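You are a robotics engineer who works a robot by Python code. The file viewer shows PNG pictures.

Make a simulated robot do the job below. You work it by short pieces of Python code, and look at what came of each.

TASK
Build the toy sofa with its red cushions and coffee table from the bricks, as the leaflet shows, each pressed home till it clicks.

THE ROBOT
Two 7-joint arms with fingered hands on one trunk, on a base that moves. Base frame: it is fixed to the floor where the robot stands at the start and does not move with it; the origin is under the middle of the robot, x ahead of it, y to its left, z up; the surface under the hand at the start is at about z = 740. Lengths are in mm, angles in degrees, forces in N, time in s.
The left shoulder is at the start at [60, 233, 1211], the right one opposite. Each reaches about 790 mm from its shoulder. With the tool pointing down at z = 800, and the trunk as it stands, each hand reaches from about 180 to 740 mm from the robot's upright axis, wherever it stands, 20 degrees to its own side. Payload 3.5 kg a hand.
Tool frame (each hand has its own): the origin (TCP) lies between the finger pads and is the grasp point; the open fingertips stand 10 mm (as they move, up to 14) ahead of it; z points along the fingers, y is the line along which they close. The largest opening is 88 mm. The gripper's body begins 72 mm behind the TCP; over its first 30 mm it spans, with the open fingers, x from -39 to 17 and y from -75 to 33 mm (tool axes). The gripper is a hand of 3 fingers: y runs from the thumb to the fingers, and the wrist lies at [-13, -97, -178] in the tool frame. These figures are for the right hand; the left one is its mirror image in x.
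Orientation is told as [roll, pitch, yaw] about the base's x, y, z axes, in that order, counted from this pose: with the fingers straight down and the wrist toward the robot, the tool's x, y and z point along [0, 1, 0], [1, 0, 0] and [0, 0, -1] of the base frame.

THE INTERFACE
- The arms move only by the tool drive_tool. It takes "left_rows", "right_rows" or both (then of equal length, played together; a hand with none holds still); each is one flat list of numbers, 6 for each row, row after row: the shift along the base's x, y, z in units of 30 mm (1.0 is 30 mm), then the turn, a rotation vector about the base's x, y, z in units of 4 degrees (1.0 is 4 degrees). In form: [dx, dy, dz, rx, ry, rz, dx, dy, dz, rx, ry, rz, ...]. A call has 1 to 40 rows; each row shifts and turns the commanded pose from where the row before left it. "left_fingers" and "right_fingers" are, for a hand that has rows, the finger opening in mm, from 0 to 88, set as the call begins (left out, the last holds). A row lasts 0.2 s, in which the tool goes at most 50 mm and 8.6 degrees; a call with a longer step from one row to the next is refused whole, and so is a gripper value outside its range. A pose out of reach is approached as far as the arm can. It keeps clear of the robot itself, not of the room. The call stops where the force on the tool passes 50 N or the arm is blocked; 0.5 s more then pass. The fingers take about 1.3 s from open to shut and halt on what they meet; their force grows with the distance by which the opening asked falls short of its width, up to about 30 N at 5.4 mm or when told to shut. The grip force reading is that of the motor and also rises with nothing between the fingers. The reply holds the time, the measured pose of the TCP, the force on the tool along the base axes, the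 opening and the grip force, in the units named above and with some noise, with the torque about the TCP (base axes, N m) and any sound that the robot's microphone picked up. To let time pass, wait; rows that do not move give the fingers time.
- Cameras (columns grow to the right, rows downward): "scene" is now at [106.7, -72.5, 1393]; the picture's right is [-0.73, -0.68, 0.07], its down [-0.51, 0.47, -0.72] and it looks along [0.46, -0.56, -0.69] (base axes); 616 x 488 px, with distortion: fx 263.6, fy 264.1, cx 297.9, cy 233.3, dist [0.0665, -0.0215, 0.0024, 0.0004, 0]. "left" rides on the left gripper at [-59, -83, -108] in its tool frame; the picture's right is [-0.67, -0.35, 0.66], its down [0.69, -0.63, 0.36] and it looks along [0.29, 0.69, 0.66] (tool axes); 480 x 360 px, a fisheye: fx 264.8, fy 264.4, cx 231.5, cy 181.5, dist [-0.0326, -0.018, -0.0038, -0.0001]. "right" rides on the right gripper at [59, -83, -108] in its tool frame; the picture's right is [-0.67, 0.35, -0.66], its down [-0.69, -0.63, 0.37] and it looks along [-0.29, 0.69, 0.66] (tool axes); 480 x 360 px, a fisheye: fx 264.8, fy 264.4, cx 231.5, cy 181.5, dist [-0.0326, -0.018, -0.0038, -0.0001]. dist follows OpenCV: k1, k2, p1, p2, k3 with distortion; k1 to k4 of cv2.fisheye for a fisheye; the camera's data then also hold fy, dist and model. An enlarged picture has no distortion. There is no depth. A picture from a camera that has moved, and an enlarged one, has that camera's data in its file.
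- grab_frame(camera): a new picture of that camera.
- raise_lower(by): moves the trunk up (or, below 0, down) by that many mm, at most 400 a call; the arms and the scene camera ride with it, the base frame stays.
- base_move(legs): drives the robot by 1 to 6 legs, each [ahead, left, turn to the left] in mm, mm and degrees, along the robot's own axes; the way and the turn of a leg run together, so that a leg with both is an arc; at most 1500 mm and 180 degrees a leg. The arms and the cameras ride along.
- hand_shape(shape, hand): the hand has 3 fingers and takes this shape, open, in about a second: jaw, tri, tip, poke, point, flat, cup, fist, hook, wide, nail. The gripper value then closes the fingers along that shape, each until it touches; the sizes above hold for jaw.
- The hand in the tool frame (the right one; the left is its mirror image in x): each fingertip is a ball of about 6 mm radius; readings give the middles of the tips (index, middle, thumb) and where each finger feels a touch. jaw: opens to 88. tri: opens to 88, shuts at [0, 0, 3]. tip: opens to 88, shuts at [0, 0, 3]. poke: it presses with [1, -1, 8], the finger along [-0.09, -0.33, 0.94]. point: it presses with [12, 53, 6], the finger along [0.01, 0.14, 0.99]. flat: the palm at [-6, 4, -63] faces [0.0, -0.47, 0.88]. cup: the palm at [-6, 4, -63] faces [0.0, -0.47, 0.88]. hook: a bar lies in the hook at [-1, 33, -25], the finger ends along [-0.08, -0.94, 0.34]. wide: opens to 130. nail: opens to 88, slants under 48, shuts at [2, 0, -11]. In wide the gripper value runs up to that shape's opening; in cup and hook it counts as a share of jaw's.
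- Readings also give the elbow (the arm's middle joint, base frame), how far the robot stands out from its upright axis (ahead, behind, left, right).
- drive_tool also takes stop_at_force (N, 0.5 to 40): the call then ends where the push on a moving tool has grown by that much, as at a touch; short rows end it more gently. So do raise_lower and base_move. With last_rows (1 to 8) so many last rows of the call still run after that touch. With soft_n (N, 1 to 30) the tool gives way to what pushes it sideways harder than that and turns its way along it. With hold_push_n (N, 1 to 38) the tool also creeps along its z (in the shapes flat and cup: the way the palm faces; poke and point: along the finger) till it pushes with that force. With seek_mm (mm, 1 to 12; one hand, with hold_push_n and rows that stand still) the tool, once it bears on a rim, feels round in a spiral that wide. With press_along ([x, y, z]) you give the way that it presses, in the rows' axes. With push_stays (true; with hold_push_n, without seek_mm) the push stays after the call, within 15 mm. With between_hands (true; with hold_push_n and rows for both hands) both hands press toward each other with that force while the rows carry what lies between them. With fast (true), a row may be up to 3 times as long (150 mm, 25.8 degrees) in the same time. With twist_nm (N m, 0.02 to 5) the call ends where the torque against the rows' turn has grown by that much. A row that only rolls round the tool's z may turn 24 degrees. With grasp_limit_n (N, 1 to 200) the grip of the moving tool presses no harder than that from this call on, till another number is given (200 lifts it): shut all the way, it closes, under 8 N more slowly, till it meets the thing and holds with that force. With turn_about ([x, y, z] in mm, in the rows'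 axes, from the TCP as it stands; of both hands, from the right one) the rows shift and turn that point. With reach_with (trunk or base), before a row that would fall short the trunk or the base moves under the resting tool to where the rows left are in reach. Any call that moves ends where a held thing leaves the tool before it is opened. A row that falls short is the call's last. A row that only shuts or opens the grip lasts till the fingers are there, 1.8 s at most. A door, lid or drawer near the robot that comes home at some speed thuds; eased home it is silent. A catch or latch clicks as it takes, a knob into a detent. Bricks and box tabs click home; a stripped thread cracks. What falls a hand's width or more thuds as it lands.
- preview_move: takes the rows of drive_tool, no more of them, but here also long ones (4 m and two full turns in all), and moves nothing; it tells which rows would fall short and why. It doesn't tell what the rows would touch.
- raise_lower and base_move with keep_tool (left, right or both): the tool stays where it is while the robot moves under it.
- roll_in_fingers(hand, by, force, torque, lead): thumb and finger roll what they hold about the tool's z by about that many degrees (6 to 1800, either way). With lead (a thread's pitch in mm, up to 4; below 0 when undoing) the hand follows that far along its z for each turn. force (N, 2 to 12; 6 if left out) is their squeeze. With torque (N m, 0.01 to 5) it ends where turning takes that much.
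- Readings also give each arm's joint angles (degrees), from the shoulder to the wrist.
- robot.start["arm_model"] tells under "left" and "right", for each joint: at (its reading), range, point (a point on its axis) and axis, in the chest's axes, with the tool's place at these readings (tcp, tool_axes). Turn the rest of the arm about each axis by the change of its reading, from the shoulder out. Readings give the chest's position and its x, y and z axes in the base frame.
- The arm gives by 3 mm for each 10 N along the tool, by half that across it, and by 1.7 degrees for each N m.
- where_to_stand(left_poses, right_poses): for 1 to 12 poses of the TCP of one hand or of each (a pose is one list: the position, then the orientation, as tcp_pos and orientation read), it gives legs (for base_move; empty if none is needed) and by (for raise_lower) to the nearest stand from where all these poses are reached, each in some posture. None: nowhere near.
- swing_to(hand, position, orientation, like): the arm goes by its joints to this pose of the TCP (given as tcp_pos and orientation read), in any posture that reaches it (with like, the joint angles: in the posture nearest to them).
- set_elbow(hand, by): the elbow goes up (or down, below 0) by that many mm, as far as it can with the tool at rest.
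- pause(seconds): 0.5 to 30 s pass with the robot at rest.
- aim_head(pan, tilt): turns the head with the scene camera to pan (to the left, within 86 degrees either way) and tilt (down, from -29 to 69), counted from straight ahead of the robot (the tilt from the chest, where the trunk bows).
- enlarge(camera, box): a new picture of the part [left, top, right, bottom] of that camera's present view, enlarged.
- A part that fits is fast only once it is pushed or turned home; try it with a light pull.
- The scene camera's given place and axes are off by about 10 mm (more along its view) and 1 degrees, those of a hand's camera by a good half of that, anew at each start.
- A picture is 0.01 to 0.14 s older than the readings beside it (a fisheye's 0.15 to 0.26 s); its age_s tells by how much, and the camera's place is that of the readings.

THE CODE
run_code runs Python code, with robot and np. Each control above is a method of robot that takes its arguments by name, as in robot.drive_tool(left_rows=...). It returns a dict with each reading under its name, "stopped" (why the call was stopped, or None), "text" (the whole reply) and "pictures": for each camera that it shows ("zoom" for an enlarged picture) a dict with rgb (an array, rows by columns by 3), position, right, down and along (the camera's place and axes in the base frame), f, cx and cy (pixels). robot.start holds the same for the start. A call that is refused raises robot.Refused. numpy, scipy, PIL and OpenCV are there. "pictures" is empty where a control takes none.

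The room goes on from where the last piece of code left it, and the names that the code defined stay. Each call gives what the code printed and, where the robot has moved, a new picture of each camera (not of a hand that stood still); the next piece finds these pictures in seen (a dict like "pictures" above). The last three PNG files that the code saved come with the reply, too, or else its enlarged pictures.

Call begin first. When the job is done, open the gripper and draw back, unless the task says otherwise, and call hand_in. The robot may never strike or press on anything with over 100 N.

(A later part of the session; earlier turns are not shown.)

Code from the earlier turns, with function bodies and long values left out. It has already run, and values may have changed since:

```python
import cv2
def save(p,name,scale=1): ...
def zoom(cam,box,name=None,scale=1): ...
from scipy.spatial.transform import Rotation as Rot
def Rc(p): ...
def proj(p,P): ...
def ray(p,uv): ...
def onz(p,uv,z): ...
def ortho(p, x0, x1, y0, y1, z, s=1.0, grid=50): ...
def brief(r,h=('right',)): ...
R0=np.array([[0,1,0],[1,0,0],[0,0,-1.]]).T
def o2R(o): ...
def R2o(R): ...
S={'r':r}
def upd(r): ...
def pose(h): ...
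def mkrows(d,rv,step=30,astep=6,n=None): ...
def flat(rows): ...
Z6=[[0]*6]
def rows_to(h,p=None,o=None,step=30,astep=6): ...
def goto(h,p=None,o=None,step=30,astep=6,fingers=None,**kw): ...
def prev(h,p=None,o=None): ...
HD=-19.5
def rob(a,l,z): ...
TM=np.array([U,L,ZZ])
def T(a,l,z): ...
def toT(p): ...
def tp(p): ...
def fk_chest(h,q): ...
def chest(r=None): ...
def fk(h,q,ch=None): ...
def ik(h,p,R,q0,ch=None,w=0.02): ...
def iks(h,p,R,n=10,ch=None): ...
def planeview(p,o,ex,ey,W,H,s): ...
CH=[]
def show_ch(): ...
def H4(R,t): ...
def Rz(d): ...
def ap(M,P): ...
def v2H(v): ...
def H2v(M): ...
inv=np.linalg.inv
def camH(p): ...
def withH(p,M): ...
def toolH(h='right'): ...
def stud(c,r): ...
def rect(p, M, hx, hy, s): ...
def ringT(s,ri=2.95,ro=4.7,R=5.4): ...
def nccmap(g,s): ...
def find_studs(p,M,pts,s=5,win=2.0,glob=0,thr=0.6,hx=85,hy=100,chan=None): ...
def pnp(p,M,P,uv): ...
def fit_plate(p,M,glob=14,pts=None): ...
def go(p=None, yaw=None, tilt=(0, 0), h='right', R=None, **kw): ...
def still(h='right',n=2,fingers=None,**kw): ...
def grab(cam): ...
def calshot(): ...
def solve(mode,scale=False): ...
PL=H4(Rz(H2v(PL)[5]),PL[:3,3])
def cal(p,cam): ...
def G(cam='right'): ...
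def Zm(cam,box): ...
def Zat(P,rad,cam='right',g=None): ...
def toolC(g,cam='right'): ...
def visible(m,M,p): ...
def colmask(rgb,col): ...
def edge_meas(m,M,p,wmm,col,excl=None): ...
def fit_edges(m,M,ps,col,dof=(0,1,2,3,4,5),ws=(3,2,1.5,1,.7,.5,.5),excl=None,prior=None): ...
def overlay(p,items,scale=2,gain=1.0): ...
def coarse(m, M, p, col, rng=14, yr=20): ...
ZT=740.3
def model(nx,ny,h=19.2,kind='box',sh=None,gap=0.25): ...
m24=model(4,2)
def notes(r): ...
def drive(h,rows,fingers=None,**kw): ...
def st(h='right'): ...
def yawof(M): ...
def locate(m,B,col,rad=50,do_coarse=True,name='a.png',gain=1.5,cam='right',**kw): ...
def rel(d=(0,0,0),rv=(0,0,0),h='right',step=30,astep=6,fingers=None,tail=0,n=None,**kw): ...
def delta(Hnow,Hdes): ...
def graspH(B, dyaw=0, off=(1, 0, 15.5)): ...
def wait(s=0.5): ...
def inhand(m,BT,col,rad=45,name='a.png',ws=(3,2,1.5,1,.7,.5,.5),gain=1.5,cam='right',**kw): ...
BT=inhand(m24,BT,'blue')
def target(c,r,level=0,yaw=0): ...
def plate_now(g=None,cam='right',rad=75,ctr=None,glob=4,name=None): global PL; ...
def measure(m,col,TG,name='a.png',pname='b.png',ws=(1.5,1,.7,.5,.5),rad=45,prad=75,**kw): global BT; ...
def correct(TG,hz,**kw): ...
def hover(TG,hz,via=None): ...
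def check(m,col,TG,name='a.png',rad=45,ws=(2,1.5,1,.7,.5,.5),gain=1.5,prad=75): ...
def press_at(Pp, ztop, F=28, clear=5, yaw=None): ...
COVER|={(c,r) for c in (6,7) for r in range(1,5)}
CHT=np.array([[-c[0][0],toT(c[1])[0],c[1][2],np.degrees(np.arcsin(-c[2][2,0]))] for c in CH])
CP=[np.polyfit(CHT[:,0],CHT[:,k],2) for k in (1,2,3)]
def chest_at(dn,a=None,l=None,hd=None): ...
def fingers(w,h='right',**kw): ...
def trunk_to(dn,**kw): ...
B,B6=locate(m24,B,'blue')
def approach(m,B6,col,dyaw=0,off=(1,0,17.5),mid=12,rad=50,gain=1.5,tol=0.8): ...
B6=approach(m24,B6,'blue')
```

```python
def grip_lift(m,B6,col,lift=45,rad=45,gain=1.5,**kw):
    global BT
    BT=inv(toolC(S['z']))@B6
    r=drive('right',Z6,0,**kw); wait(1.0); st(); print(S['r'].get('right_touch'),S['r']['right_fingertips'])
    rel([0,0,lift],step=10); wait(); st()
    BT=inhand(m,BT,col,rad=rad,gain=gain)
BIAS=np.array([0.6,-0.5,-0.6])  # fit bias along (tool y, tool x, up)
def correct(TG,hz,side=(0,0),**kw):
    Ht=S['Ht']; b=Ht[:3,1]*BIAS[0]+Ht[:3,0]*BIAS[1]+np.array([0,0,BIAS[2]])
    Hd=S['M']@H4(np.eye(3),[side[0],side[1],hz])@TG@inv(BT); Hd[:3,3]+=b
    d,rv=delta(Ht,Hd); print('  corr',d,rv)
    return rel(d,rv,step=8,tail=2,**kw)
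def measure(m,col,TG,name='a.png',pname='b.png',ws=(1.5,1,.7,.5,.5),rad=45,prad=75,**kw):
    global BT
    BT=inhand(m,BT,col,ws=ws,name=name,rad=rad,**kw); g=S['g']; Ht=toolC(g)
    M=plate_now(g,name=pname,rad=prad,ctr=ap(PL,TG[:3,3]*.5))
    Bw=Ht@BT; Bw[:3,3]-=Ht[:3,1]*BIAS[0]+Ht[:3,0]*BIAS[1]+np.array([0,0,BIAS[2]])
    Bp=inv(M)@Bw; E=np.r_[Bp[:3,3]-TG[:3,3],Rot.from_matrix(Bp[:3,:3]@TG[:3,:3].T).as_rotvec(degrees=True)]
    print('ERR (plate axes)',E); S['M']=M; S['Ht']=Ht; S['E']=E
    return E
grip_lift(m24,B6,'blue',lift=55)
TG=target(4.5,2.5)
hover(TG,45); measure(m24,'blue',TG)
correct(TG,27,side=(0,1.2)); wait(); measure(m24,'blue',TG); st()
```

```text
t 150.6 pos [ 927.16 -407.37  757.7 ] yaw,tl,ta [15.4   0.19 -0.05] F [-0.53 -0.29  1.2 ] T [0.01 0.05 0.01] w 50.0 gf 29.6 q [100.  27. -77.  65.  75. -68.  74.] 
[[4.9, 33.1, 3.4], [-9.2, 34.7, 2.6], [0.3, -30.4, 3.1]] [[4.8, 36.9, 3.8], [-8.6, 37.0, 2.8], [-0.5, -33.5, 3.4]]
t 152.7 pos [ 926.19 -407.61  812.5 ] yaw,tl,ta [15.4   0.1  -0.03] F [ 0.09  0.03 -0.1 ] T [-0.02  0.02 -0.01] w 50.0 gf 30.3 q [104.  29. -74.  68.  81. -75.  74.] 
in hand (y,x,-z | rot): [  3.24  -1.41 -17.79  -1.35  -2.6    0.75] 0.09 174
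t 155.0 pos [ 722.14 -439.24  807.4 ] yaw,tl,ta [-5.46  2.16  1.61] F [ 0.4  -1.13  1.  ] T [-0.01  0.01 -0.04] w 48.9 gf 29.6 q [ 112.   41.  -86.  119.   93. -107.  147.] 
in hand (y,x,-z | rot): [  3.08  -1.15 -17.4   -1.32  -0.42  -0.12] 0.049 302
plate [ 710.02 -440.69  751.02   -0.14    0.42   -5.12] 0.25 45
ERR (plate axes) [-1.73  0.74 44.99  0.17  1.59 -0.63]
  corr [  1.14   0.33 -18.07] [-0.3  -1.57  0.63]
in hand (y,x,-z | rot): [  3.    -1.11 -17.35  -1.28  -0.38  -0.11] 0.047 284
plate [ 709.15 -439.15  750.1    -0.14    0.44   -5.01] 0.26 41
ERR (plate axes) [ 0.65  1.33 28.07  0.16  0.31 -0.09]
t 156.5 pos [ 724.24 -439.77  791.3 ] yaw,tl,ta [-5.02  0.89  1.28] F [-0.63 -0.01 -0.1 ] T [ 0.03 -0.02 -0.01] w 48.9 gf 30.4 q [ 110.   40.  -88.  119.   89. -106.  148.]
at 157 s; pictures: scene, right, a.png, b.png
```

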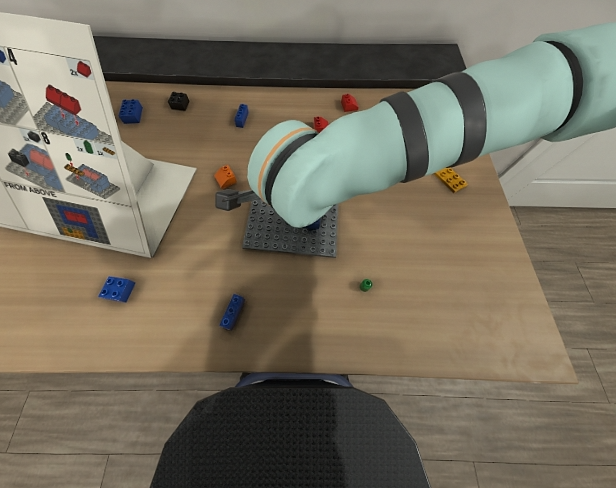

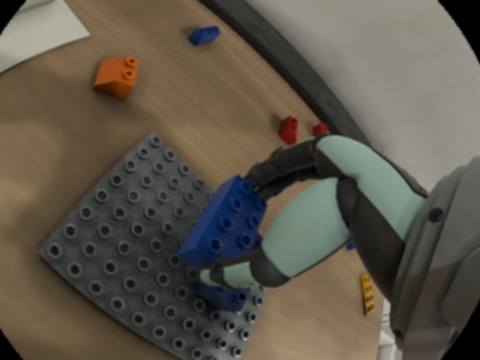

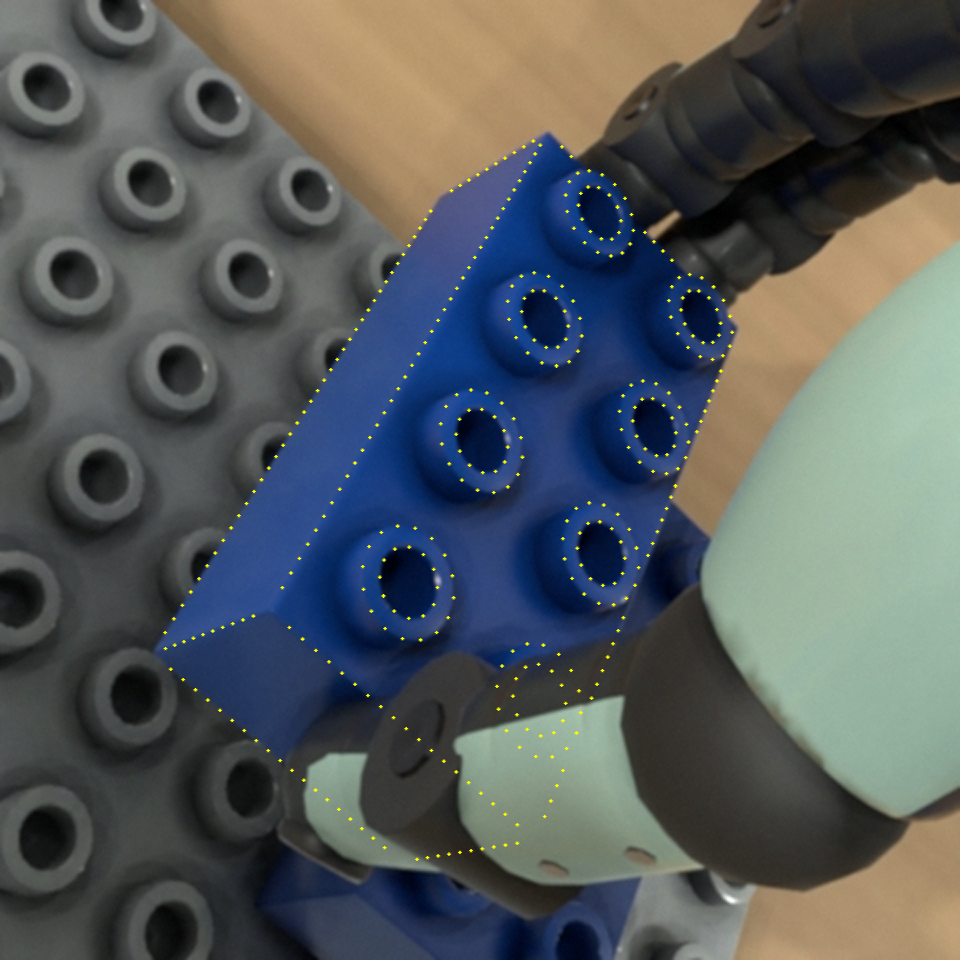

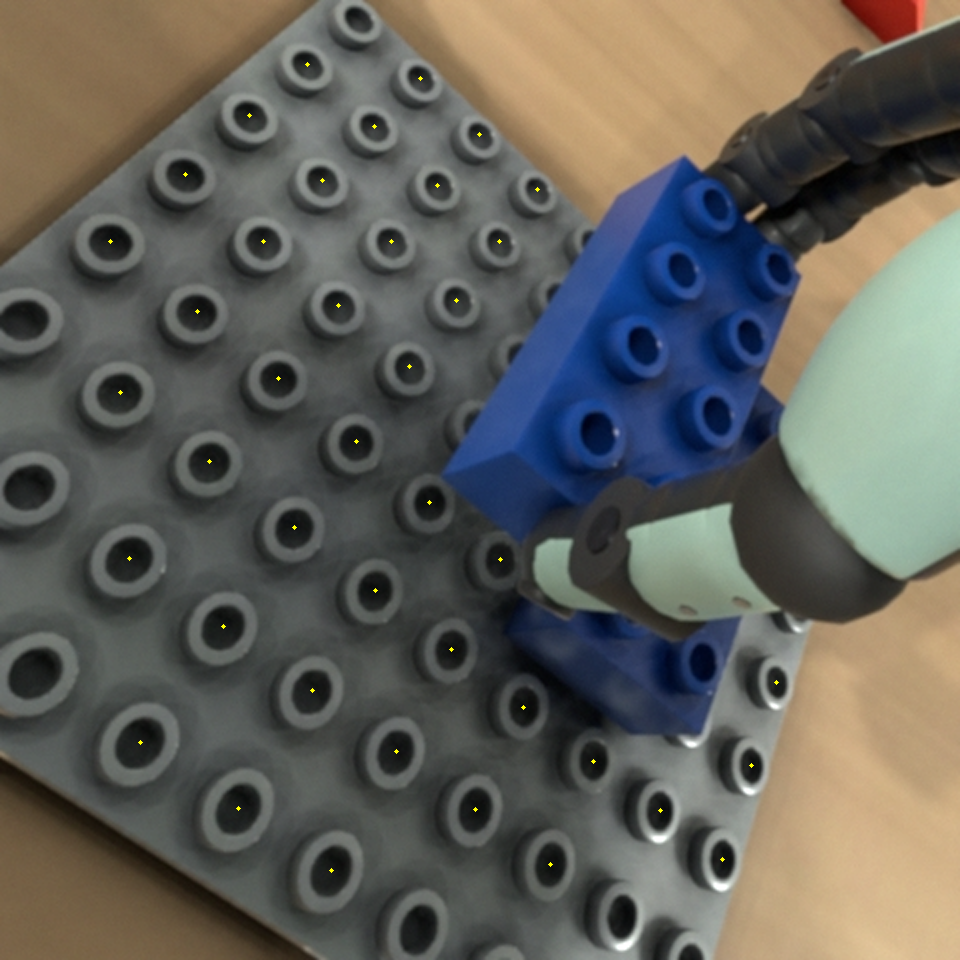

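```python
correct(TG,14,side=(0,1.0)); wait(); measure(m24,'blue',TG); st()
correct(TG,6.5,side=(0,0.3)); wait(); measure(m24,'blue',TG); st()
```

```text
corr [ -0.88  -0.25 -14.08] [-0.19 -0.3   0.09]
in hand (y,x,-z | rot): [  3.09  -1.1  -17.47  -1.32  -0.37  -0.09] 0.051 283
plate [ 710.18 -440.02  750.35   -0.08    0.38   -5.01] 0.27 39
ERR (plate axes) [ 1.45  0.99 13.39  0.09 -0.11 -0.06]
t 158.2 pos [ 726.01 -438.19  776.6 ] yaw,tl,ta [-5.01  0.48  1.35] F [-0.26  0.12  0.2 ] T [ 0.01 -0.02  0.  ] w 48.9 gf 30.3 q [ 108.   39.  -89.  119.   86. -106.  148.] 
  corr [-1.51 -0.54 -6.87] [-0.08  0.12  0.06]
in hand (y,x,-z | rot): [  2.99  -1.11 -17.31  -1.33  -0.4   -0.13] 0.052 280
plate [ 710.68 -438.77  750.78   -0.04    0.32   -5.02] 0.29 39
ERR (plate axes) [-0.62  0.54  6.99  0.08 -0.12 -0.1 ]
t 159.4 pos [ 724.58 -439.54  770.5 ] yaw,tl,ta [-5.01  0.48  1.35] F [-0.23  0.66 -0.2 ] T [-0.02  0.02  0.02] w 48.9 gf 30.0 q [ 108.   38.  -90.  119.   85. -106.  149.]
at 159 s; pictures: scene, right, a.png, b.png
```

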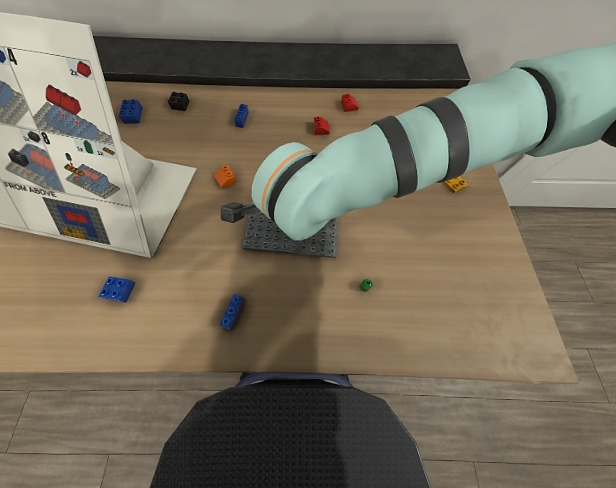

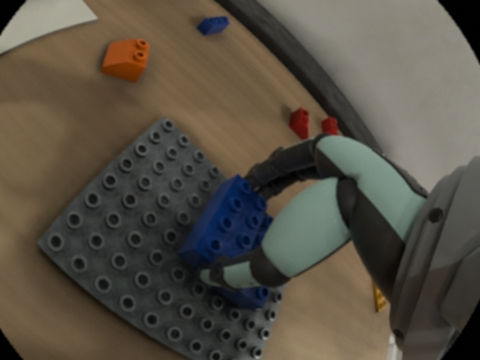

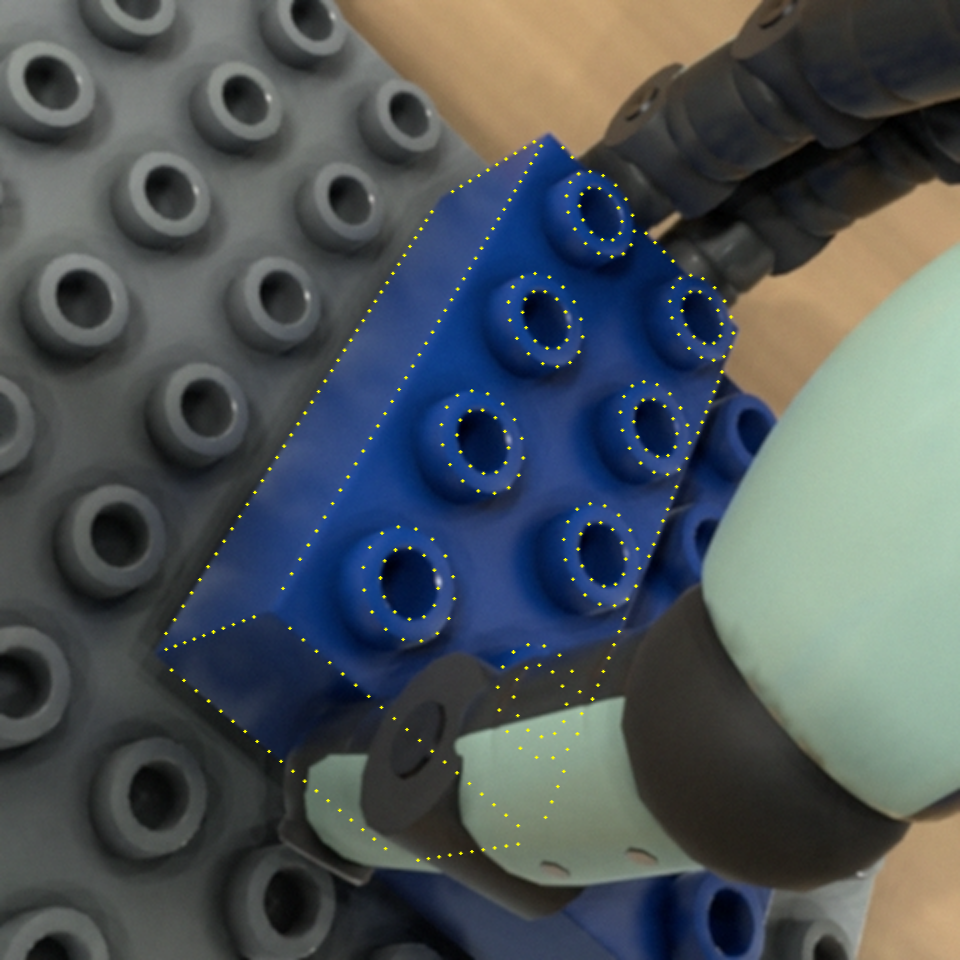

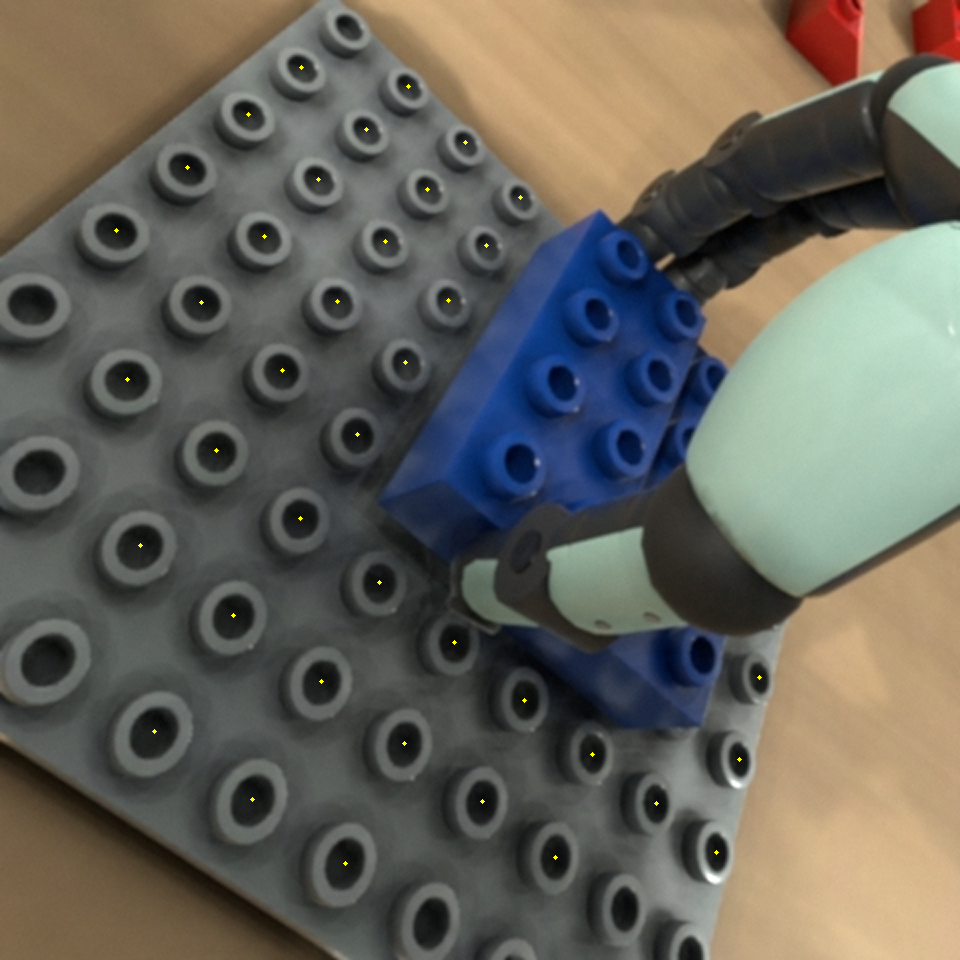

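```python
def Fz():
    r=S['r']; return r.get('right_mean force',r['right_force'])[2]
def press_home(m,col,TG,Fmax=32,stepz=2.0,nmax=14,meas=True,**kw):
    clicked=False
    for i in range(nmax):
        r=rel([0,0,-stepz],tail=3); st()
        if meas: measure(m,col,TG,name=None,pname=None,**kw)
        if 'click' in r['text']: clicked=True; break
        if Fz()>Fmax-3 or r['stopped']: break
    return clicked
def ease():
    for i in range(6):
        F=Fz()
        if F<2.5: break
        rel([0,0,max(1,(F-1)*0.42)],tail=3,step=4)
    st()
correct(TG,3.0,side=(0,0.1)); wait(); measure(m24,'blue',TG); st()
if abs(S['E'][0])<1 and abs(S['E'][1])<1: print(press_home(m24,'blue',TG))
```

```text
corr [ 0.6  -0.47 -3.98] [-0.07  0.13  0.1 ]
in hand (y,x,-z | rot): [  3.15  -0.98 -17.3   -1.1   -0.48  -0.2 ] 0.052 290
plate [ 709.82 -439.29  750.27   -0.12    0.36   -4.91] 0.29 38
ERR (plate axes) [ 0.01 -0.07  3.33 -0.1  -0.18  0.03]
t 160.6 pos [ 723.14 -440.26  766.  ] yaw,tl,ta [-4.71  0.52  0.95] F [0.08 0.98 1.6 ] T [-0.05 -0.05 -0.01] w 48.7 gf 30.4 q [ 108.   38.  -90.  119.   85. -106.  148.] 
t 161.5 pos [ 723.17 -440.36  765.7 ] yaw,tl,ta [-4.71  0.52  0.95] F [0.59 0.74 4.2 ] T [ 0.02 -0.    0.03] w 48.7 gf 30.3 q [ 107.   38.  -90.  119.   84. -106.  148.] 
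in hand (y,x,-z | rot): [  3.1   -0.97 -17.1   -0.99  -0.5   -0.22] 0.052 290
plate [ 709.82 -439.3   750.23   -0.1     0.37   -4.91] 0.32 39
ERR (plate axes) [ 0.02 -0.12  3.3   0.02 -0.26  0.02]
t 162.4 pos [ 722.75 -439.45  765.4 ] yaw,tl,ta [-4.61  0.43  0.94] F [ 0.36 -0.72 10.1 ] T [-0.02 -0.07  0.01] w 48.8 gf 30.2 q [ 107.   38.  -90.  118.   84. -106.  148.] 
in hand (y,x,-z | rot): [  3.14  -1.25 -16.81  -1.38  -0.34  -0.23] 0.051 296
plate [ 710.08 -438.82  750.64   -0.09    0.36   -4.96] 0.31 39
ERR (plate axes) [ 0.07 -0.12  2.93 -0.35 -0.22  0.01]
t 163.3 pos [ 723.1  -439.54  765.1 ] yaw,tl,ta [-4.61  0.43  0.94] F [-1.45 -0.09 11.7 ] T [ 0.02 -0.03 -0.01] w 49.2 gf 29.9 q [ 107.   38.  -90.  118.   84. -106.  148.] 
in hand (y,x,-z | rot): [  2.69  -1.2  -16.51  -1.1   -0.21  -0.26] 0.054 294
plate [ 710.12 -438.72  750.66   -0.08    0.39   -4.97] 0.32 39
ERR (plate axes) [ 0.01 -0.12  2.87 -0.05 -0.09 -0.  ]
t 164.2 pos [ 724.01 -439.42  765.4 ] yaw,tl,ta [-4.61  0.33  0.93] F [-0.74 -1.22 16.4 ] T [-0.01 -0.03  0.03] w 49.3 gf 29.8 q [ 107.   38.  -90.  118.   84. -106.  148.] 
in hand (y,x,-z | rot): [  2.81  -1.2  -16.17  -0.64  -0.14  -0.24] 0.055 289
plate [ 709.8  -439.31  750.51   -0.01    0.38   -4.95] 0.31 39
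ERR (plate axes) [ 0.1  -0.14  2.47  0.45 -0.1   0.01]
t 165.1 pos [ 723.53 -438.96  762.5 ] yaw,tl,ta [-4.61  0.33  0.93] F [-0.54 -1.78 14.9 ] T [-0.03 -0.04  0.  ] w 49.3 gf 30.1 q [ 107.   38.  -90.  118.   84. -106.  148.] 
in hand (y,x,-z | rot): [  2.82  -1.19 -16.29  -0.88  -0.15  -0.19] 0.052 287
plate [ 709.2  -439.71  750.71   -0.03    0.32   -4.82] 0.31 40
ERR (plate axes) [ 0.14 -0.08  0.07  0.22 -0.08  0.06]
   >> heard: click
t 166.0 pos [ 723.02 -439.03  761.4 ] yaw,tl,ta [-4.5   0.12  1.01] F [-1.12 -1.03 18.9 ] T [-0.04 -0.04 -0.01] w 49.3 gf 30.5 q [ 107.   38.  -90.  118.   83. -106.  148.] 
in hand (y,x,-z | rot): [  2.72  -1.25 -15.92  -1.27  -0.24  -0.27] 0.059 287
plate [ 710.33 -439.35  751.     -0.07    0.32   -4.88] 0.33 40
ERR (plate axes) [ 0.04 -0.01 -0.14 -0.15 -0.37  0.01]
True
at 166 s; pictures: scene, right, a.png, b.png
```

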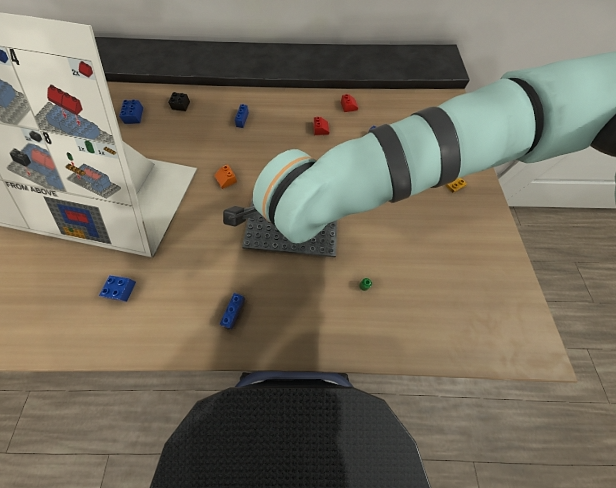

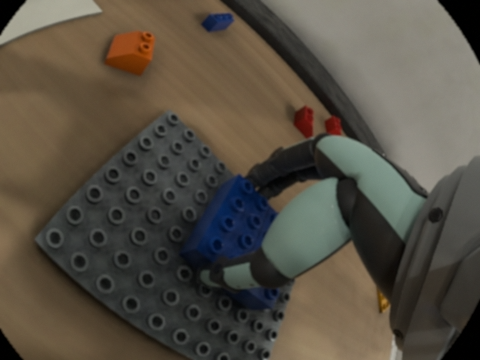

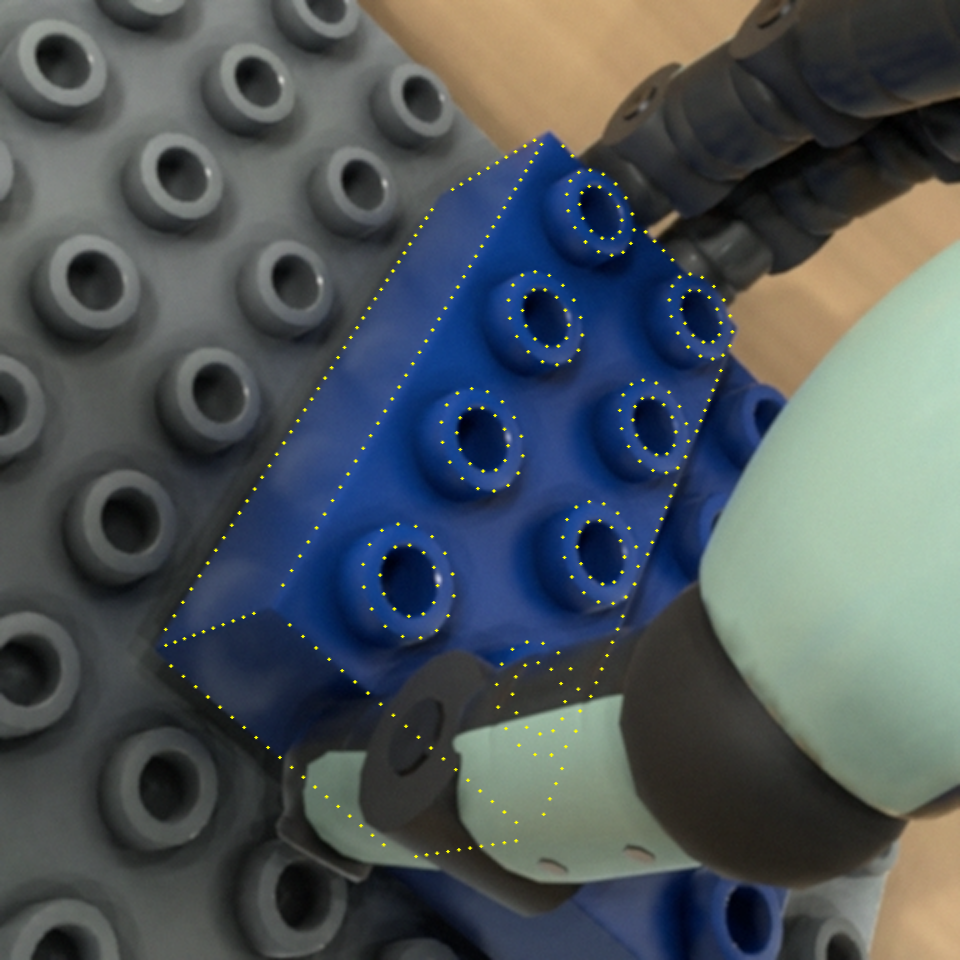

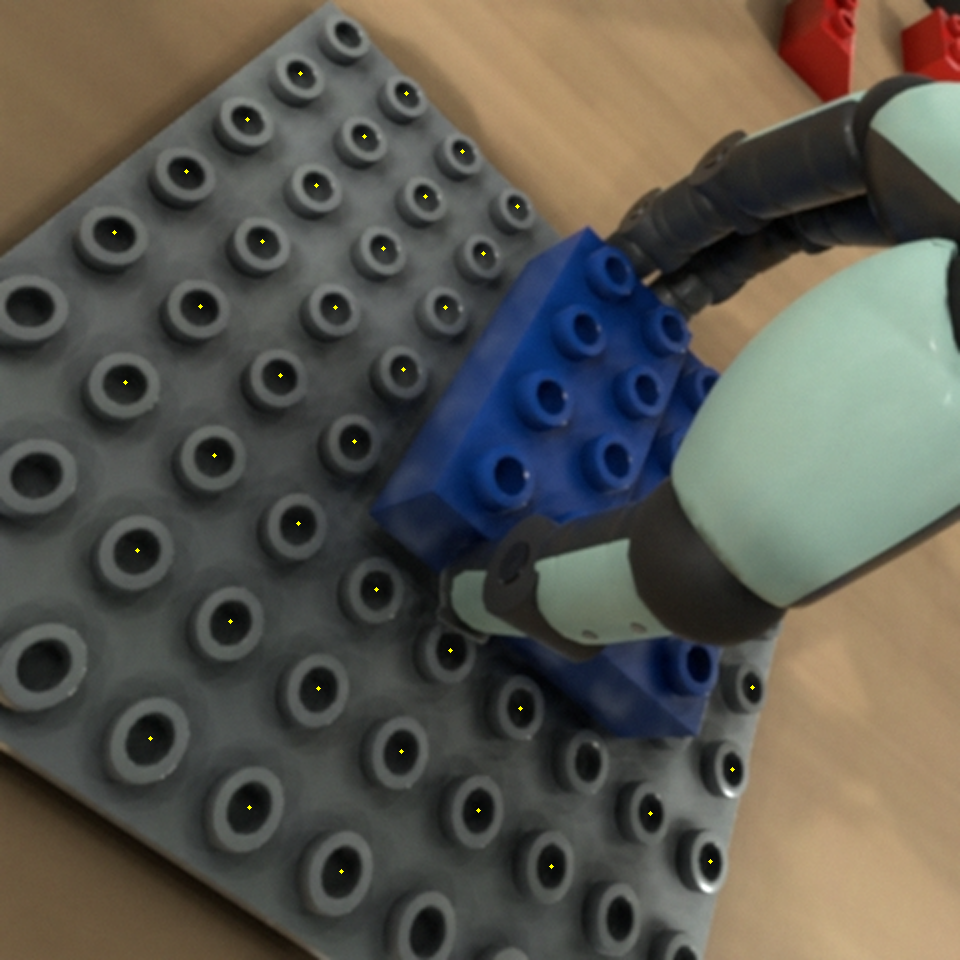

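```python
ease(); still(n=1,fingers=82); rel([0,0,30],step=10); wait()
COVER|={(c,r) for c in (4,5) for r in range(1,5)}
check(m24,'blue',TG)
PL=H4(Rz(-4.95),[710.3,-439.2,750.6])
go((760,-480,900),30); trunk_to(200)
LV=[]
for P,y in [((800,-480,1000),75),((880,-500,1020),85)]:
    print(prev('right',T(*P),[0,0,HD+y]))
```

```text
t 167.1 pos [ 723.47 -439.4   762.4 ] yaw,tl,ta [-4.61  0.33  0.93] F [ 0.26 -0.12  3.4 ] T [-0.03 -0.12  0.04] w 49.3 gf 29.9 q [ 107.   38.  -90.  118.   84. -106.  148.] 
plate [ 708.42 -439.45  750.29   -0.09    0.44   -4.93] 0.32 39
placed brick vs target [ 0.71 -0.54 -1.04 -0.2  -0.5   0.08] 0.058 335 | z,tilt only [ 0.03  0.08 -0.18  0.45 -0.17  0.  ] 0.095 257
[-200.0, 255.0] [  25.45    0.63 1121.8 ] 9.973926221249407 [593.0, 263.0, 531.0, 427.0] [ 559.96  -58.54 1082.1 ] [ 762.58 -479.13  996.9 ]
every row is in reach
right fingertips at the last pose, as now bent (base frame): [[614.0, -677.0, 1000.0], [626.0, -685.0, 1000.0], [565.0, -758.0, 1001.0]]
every row is in reach
right fingertips at the last pose, as now bent (base frame): [[676.0, -719.0, 1020.0], [688.0, -725.0, 1020.0], [641.0, -808.0, 1021.0]]
at 174 s; pictures: scene, right, left, a.png
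```

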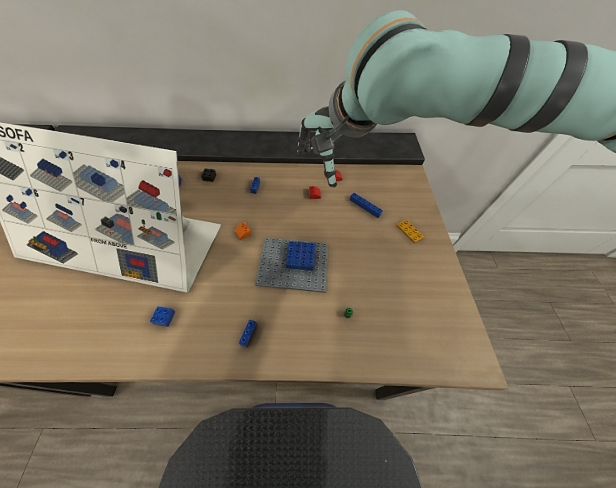

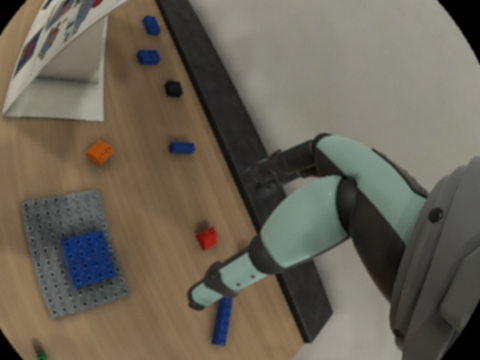

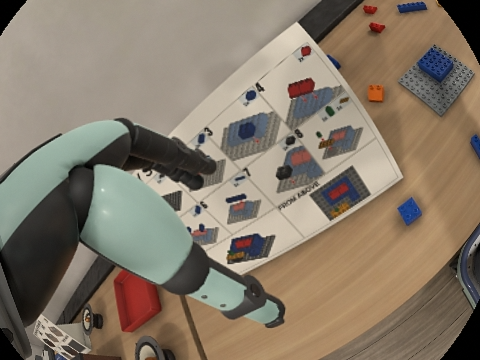

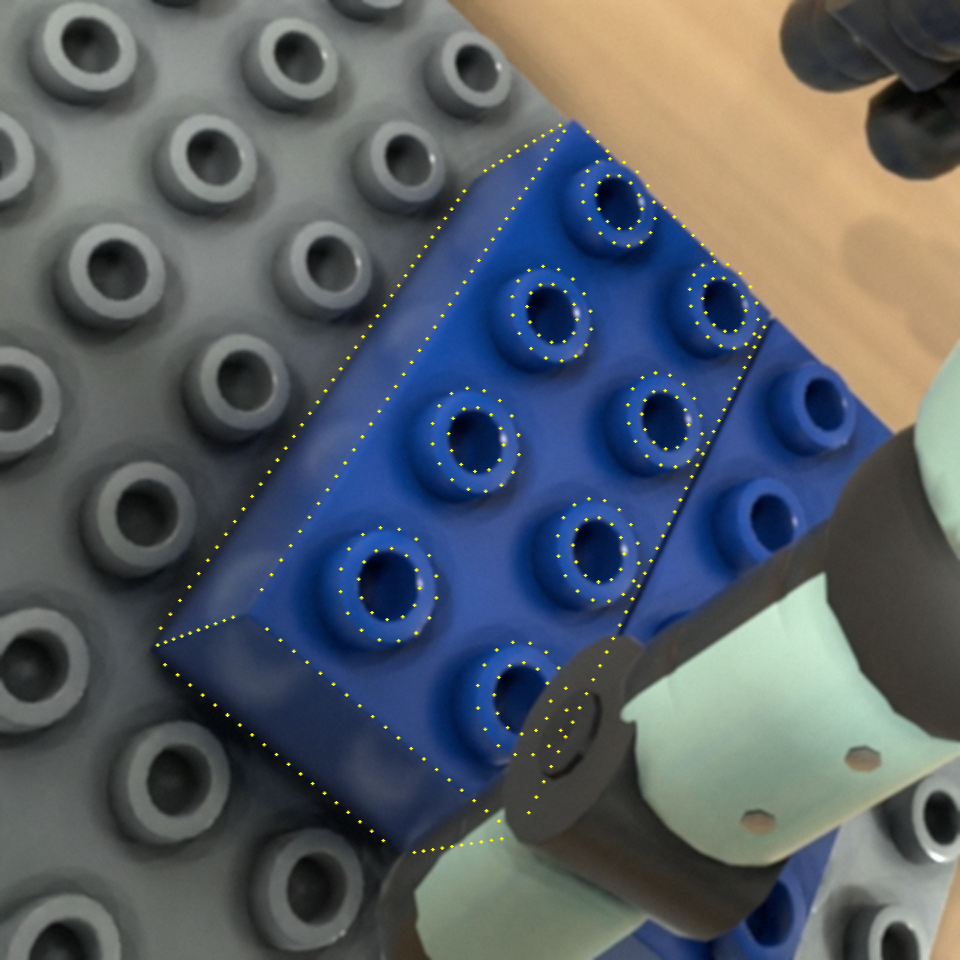

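```python
go((800,-480,1000),75); wait(); LV=[G()]
go((880,-500,1020),85); wait(); LV.append(G())
upd(robot.aim_head(pan=25,tilt=40)); wait(); LV.append(grab('scene'))
save(LV[0],'a.png',2); save(LV[1],'b.png',2); save(LV[2],'c.png',2)
```

```text
at 180 s; pictures: scene, right, a.png, b.png, c.png
```

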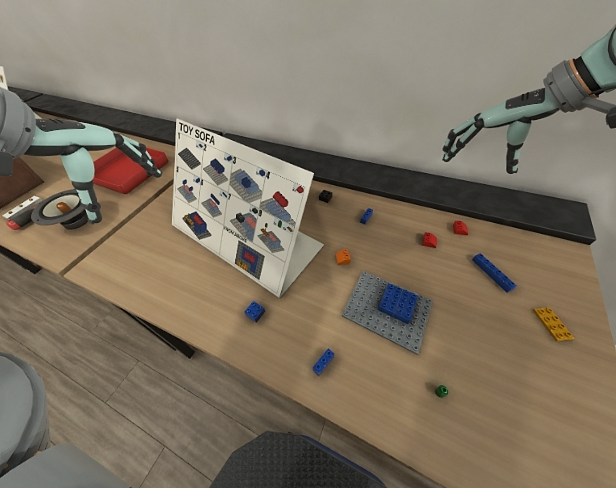

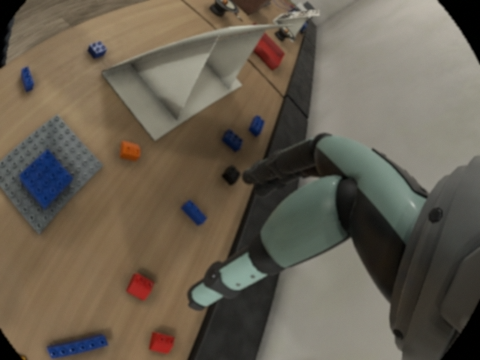

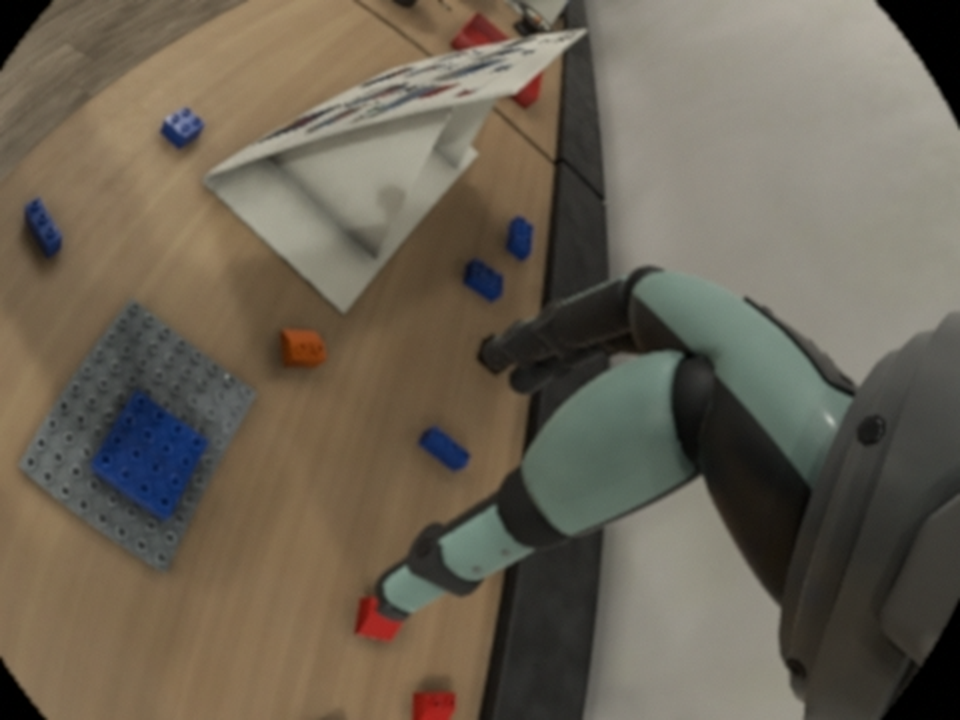

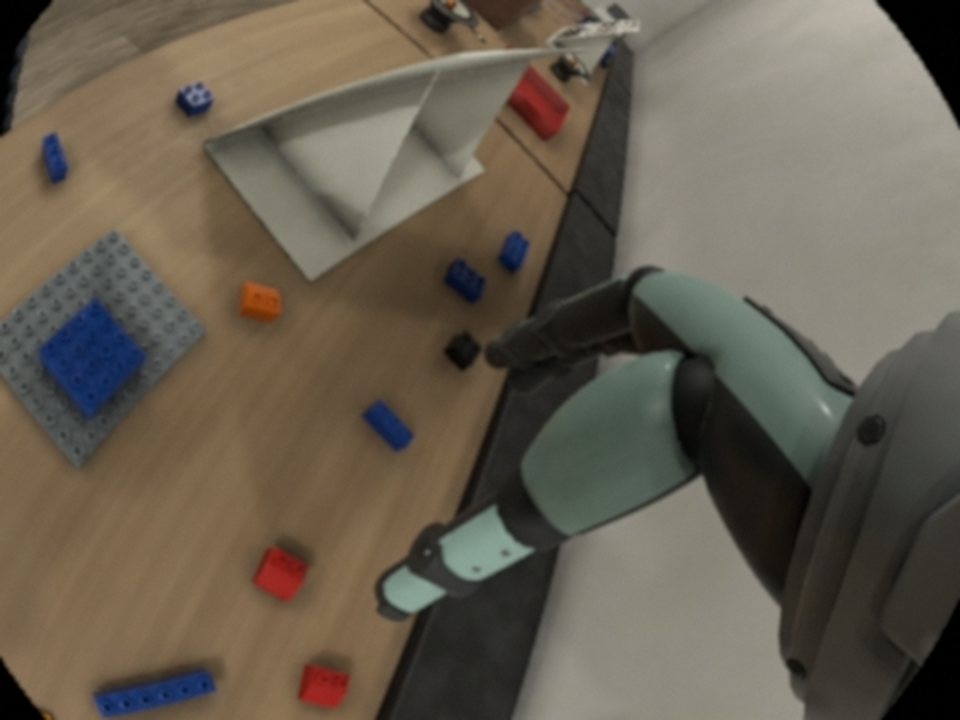

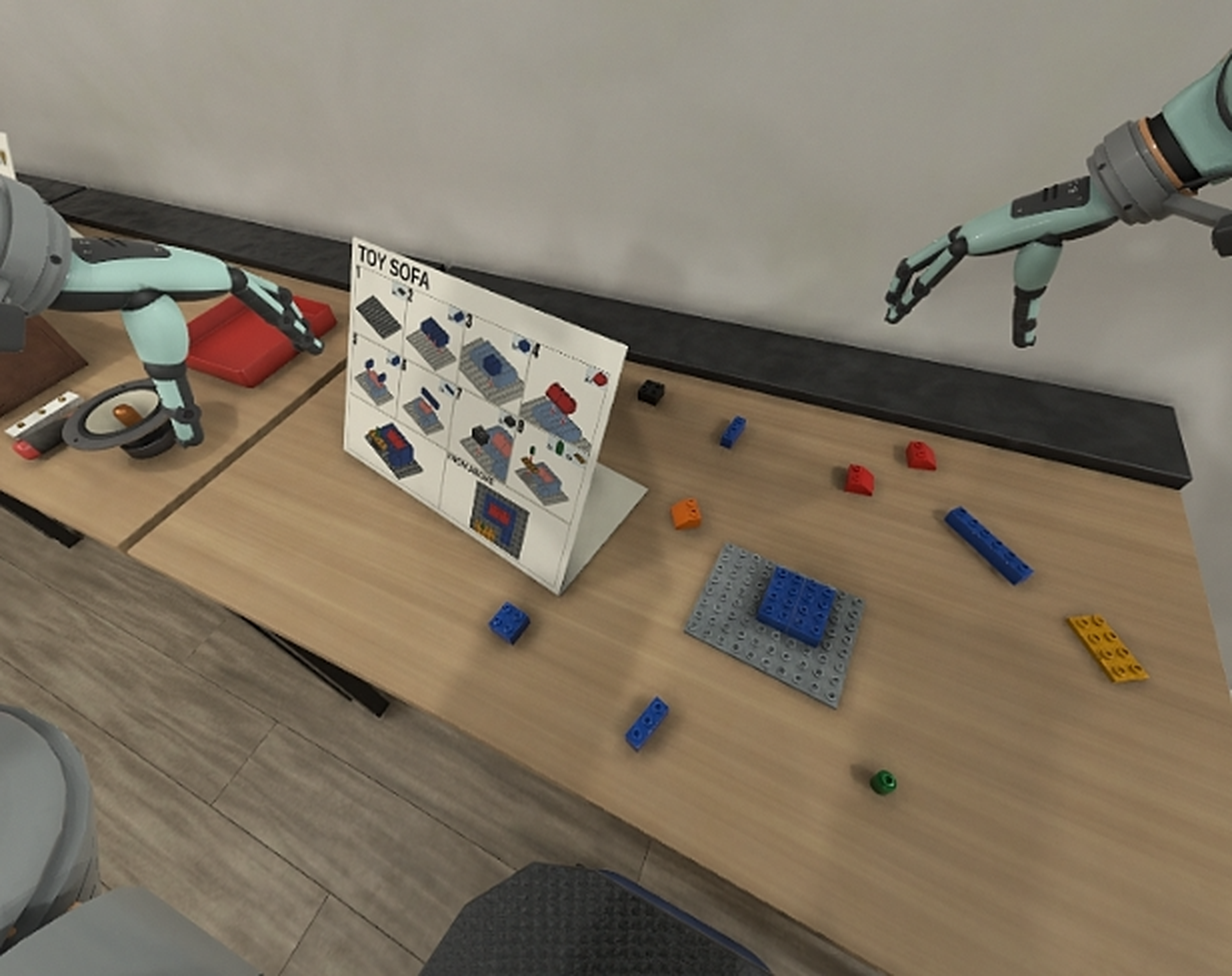

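```python
def tri(obs):
    A=np.zeros((3,3));b=np.zeros(3)
    for p,uv in obs:
        d=ray(p,uv)[0]; Pm=np.eye(3)-np.outer(d,d); A+=Pm; b+=Pm@p['position']
    x=np.linalg.solve(A,b); return x,[round(float(np.linalg.norm(np.cross(x-p['position'],ray(p,uv)[0]))),1) for p,uv in obs]
h=lambda u,v:[(u-.5)/2,(v-.5)/2]
# correct scene cam with plate
f=fit_plate(LV[2],PL,pts=np.array([stud(c,r) for r in range(8) for c in range(10) if (c,r) not in COVER]))
zs=tp(zoom('scene',[335,265,440,360])); 
Pg=H4(Rz(-4.5),[706,-428,752]); 
print('TR',tri([(LV[0],h(516,94)),(LV[2],h(628,346))]))
print('TL',tri([(LV[0],h(585,31)),(LV[2],h(352,237))]))
print('BR',tri([(LV[0],h(205,182)),(LV[1],h(206,145)),(LV[2],h(559,594))]))
print('BL',onz(LV[2],h(344,452),741), 'BR scene',onz(LV[2],h(559,594),741))
print('foot R',onz(LV[0],h(344,313),741),onz(LV[1],h(312,280),741),'foot L',onz(LV[0],h(478,153),741),onz(LV[1],h(483,170),741))
print('2x4',onz(LV[0],h(519,238),752),onz(LV[1],h(514,252),752),'2x3',onz(LV[0],h(484,280),752),onz(LV[1],h(465,281),752))
print('strip front',onz(LV[1],h(480,470),741),'wall',onz(LV[1],h(560,540),760),onz(LV[1],h(618,232),760))
```

```text
TR (array([ 787.42, -225.43,  998.49]), [0.0, 0.0])
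TL (array([876.08, 206.56, 996.45]), [3.4, 3.4])
BR (array([ 635.61, -193.02,  728.  ]), [2.9, 3.5, 3.7])
BL [[715.3  221.29 741.  ]] BR scene [[ 632.47 -194.16  741.  ]]
foot R [[ 822.88 -244.89  741.  ]] [[ 822.67 -244.94  741.  ]] foot L [[907.27 166.44 741.  ]] [[903.76 159.6  741.  ]]
2x4 [[1003.94   33.21  752.  ]] [[1006.08   33.12  752.  ]] 2x3 [[961.31 -91.67 752.  ]] [[961.01 -94.36 752.  ]]
strip front [[1077.72 -290.32  741.  ]] wall [[1199.77 -312.76  760.  ]] [[1202.51  376.32  760.  ]]
at 180 s; pictures: 347_zoom.png
```

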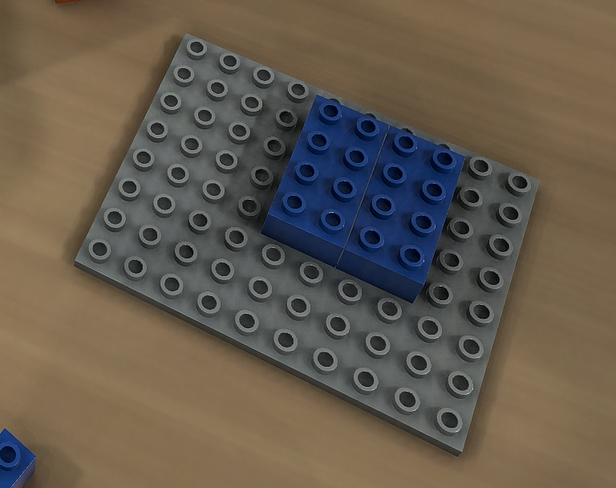

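```python
upd(robot.aim_head(pan=-25,tilt=35)); go((800,-480,950),45); wait(); g=grab('scene')
def arm_spheres(h,q,ch=None):
    p,R,pts=fk(h,q,ch); sgn=1 if h=='right' else -1
    sh=pts[1]; el=pts[3]; wr=pts[5]; out=[]
    for t in np.linspace(0,1,7): out.append(np.r_[sh+(el-sh)*t,58])
    for t in np.linspace(0,1,9)[1:]: out.append(np.r_[el+(wr-el)*t,50-6*t])
    for P,rr in [((-13,-97,-178),46),((-13,-68,-146),44),((-13,-45,-121),42),((-5,-15,-90),28),((-3,20,-65),22),((0,-30,-55),22),((0,45,-30),18),((0,-45,-20),14),((66,-92,-116),26),((35,-80,-125),18)]:
        out.append(np.r_[p+R@(np.array(P)*[sgn,1,1]),rr])
    out=np.array(out); out[:,:3]=toT(out[:,:3]); return out
im=np.ascontiguousarray(cv2.resize(g['rgb'],None,fx=2,fy=2,interpolation=cv2.INTER_CUBIC))
for s in arm_spheres('right',S['r']['right_joint angles']):
    v=s[:3]-g['position']; 
    if v@g['along']<80: continue
    v/=np.linalg.norm(v); e1=np.cross(v,[0,0,1]); e1/=np.linalg.norm(e1); e2=np.cross(v,e1); t=np.linspace(0,6.283,40)[:,None]
    cv2.polylines(im,[(proj(g,s[:3]+s[3]*(np.cos(t)*e1+np.sin(t)*e2))*2).astype(np.int32)],True,(255,0,0),1)
save(im,'a.png')
upd(robot.aim_head(pan=0,tilt=62)); wait(); g=grab('scene'); print(g['position'])
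save(ortho(g,150,600,-750,-130,950,2,50),'b.png')
for y in (130,150,170): print(y,prev('right',T(620,-520,1020),[0,0,HD+y]))
```

```text
[ 377.09 -439.96 1283.3 ]
130 every row is in reach
right fingertips at the last pose, as now bent (base frame): [[389.0, -656.0, 1018.0], [402.0, -651.0, 1018.0], [427.0, -743.0, 1019.0]]
150 right hand would fall short: row 14 (row 14: joint 5 at its end (1 is at the shoulder); short by 9.0 mm and 5.0 degrees; another posture of the arm reaches the last pose; with reach_with the robot looks for a place from which the rows are in reach)
right fingertips at the last pose, as now bent (base frame): [[376.0, -665.0, 1018.0], [387.0, -656.0, 1018.0], [442.0, -734.0, 1019.0]]
170 right hand would fall short: row 14, 15, 16 (row 14: joint 5 at its end (1 is at the shoulder); short by 12.0 mm and 8.0 degrees; another posture of the arm reaches the last pose; with reach_with the robot looks for a place from which the rows are in reach)
right fingertips at the last pose, as now bent (base frame): [[367.0, -679.0, 1017.0], [374.0, -666.0, 1017.0], [452.0, -721.0, 1018.0]]
at 185 s; pictures: scene, right, a.png, b.png
```

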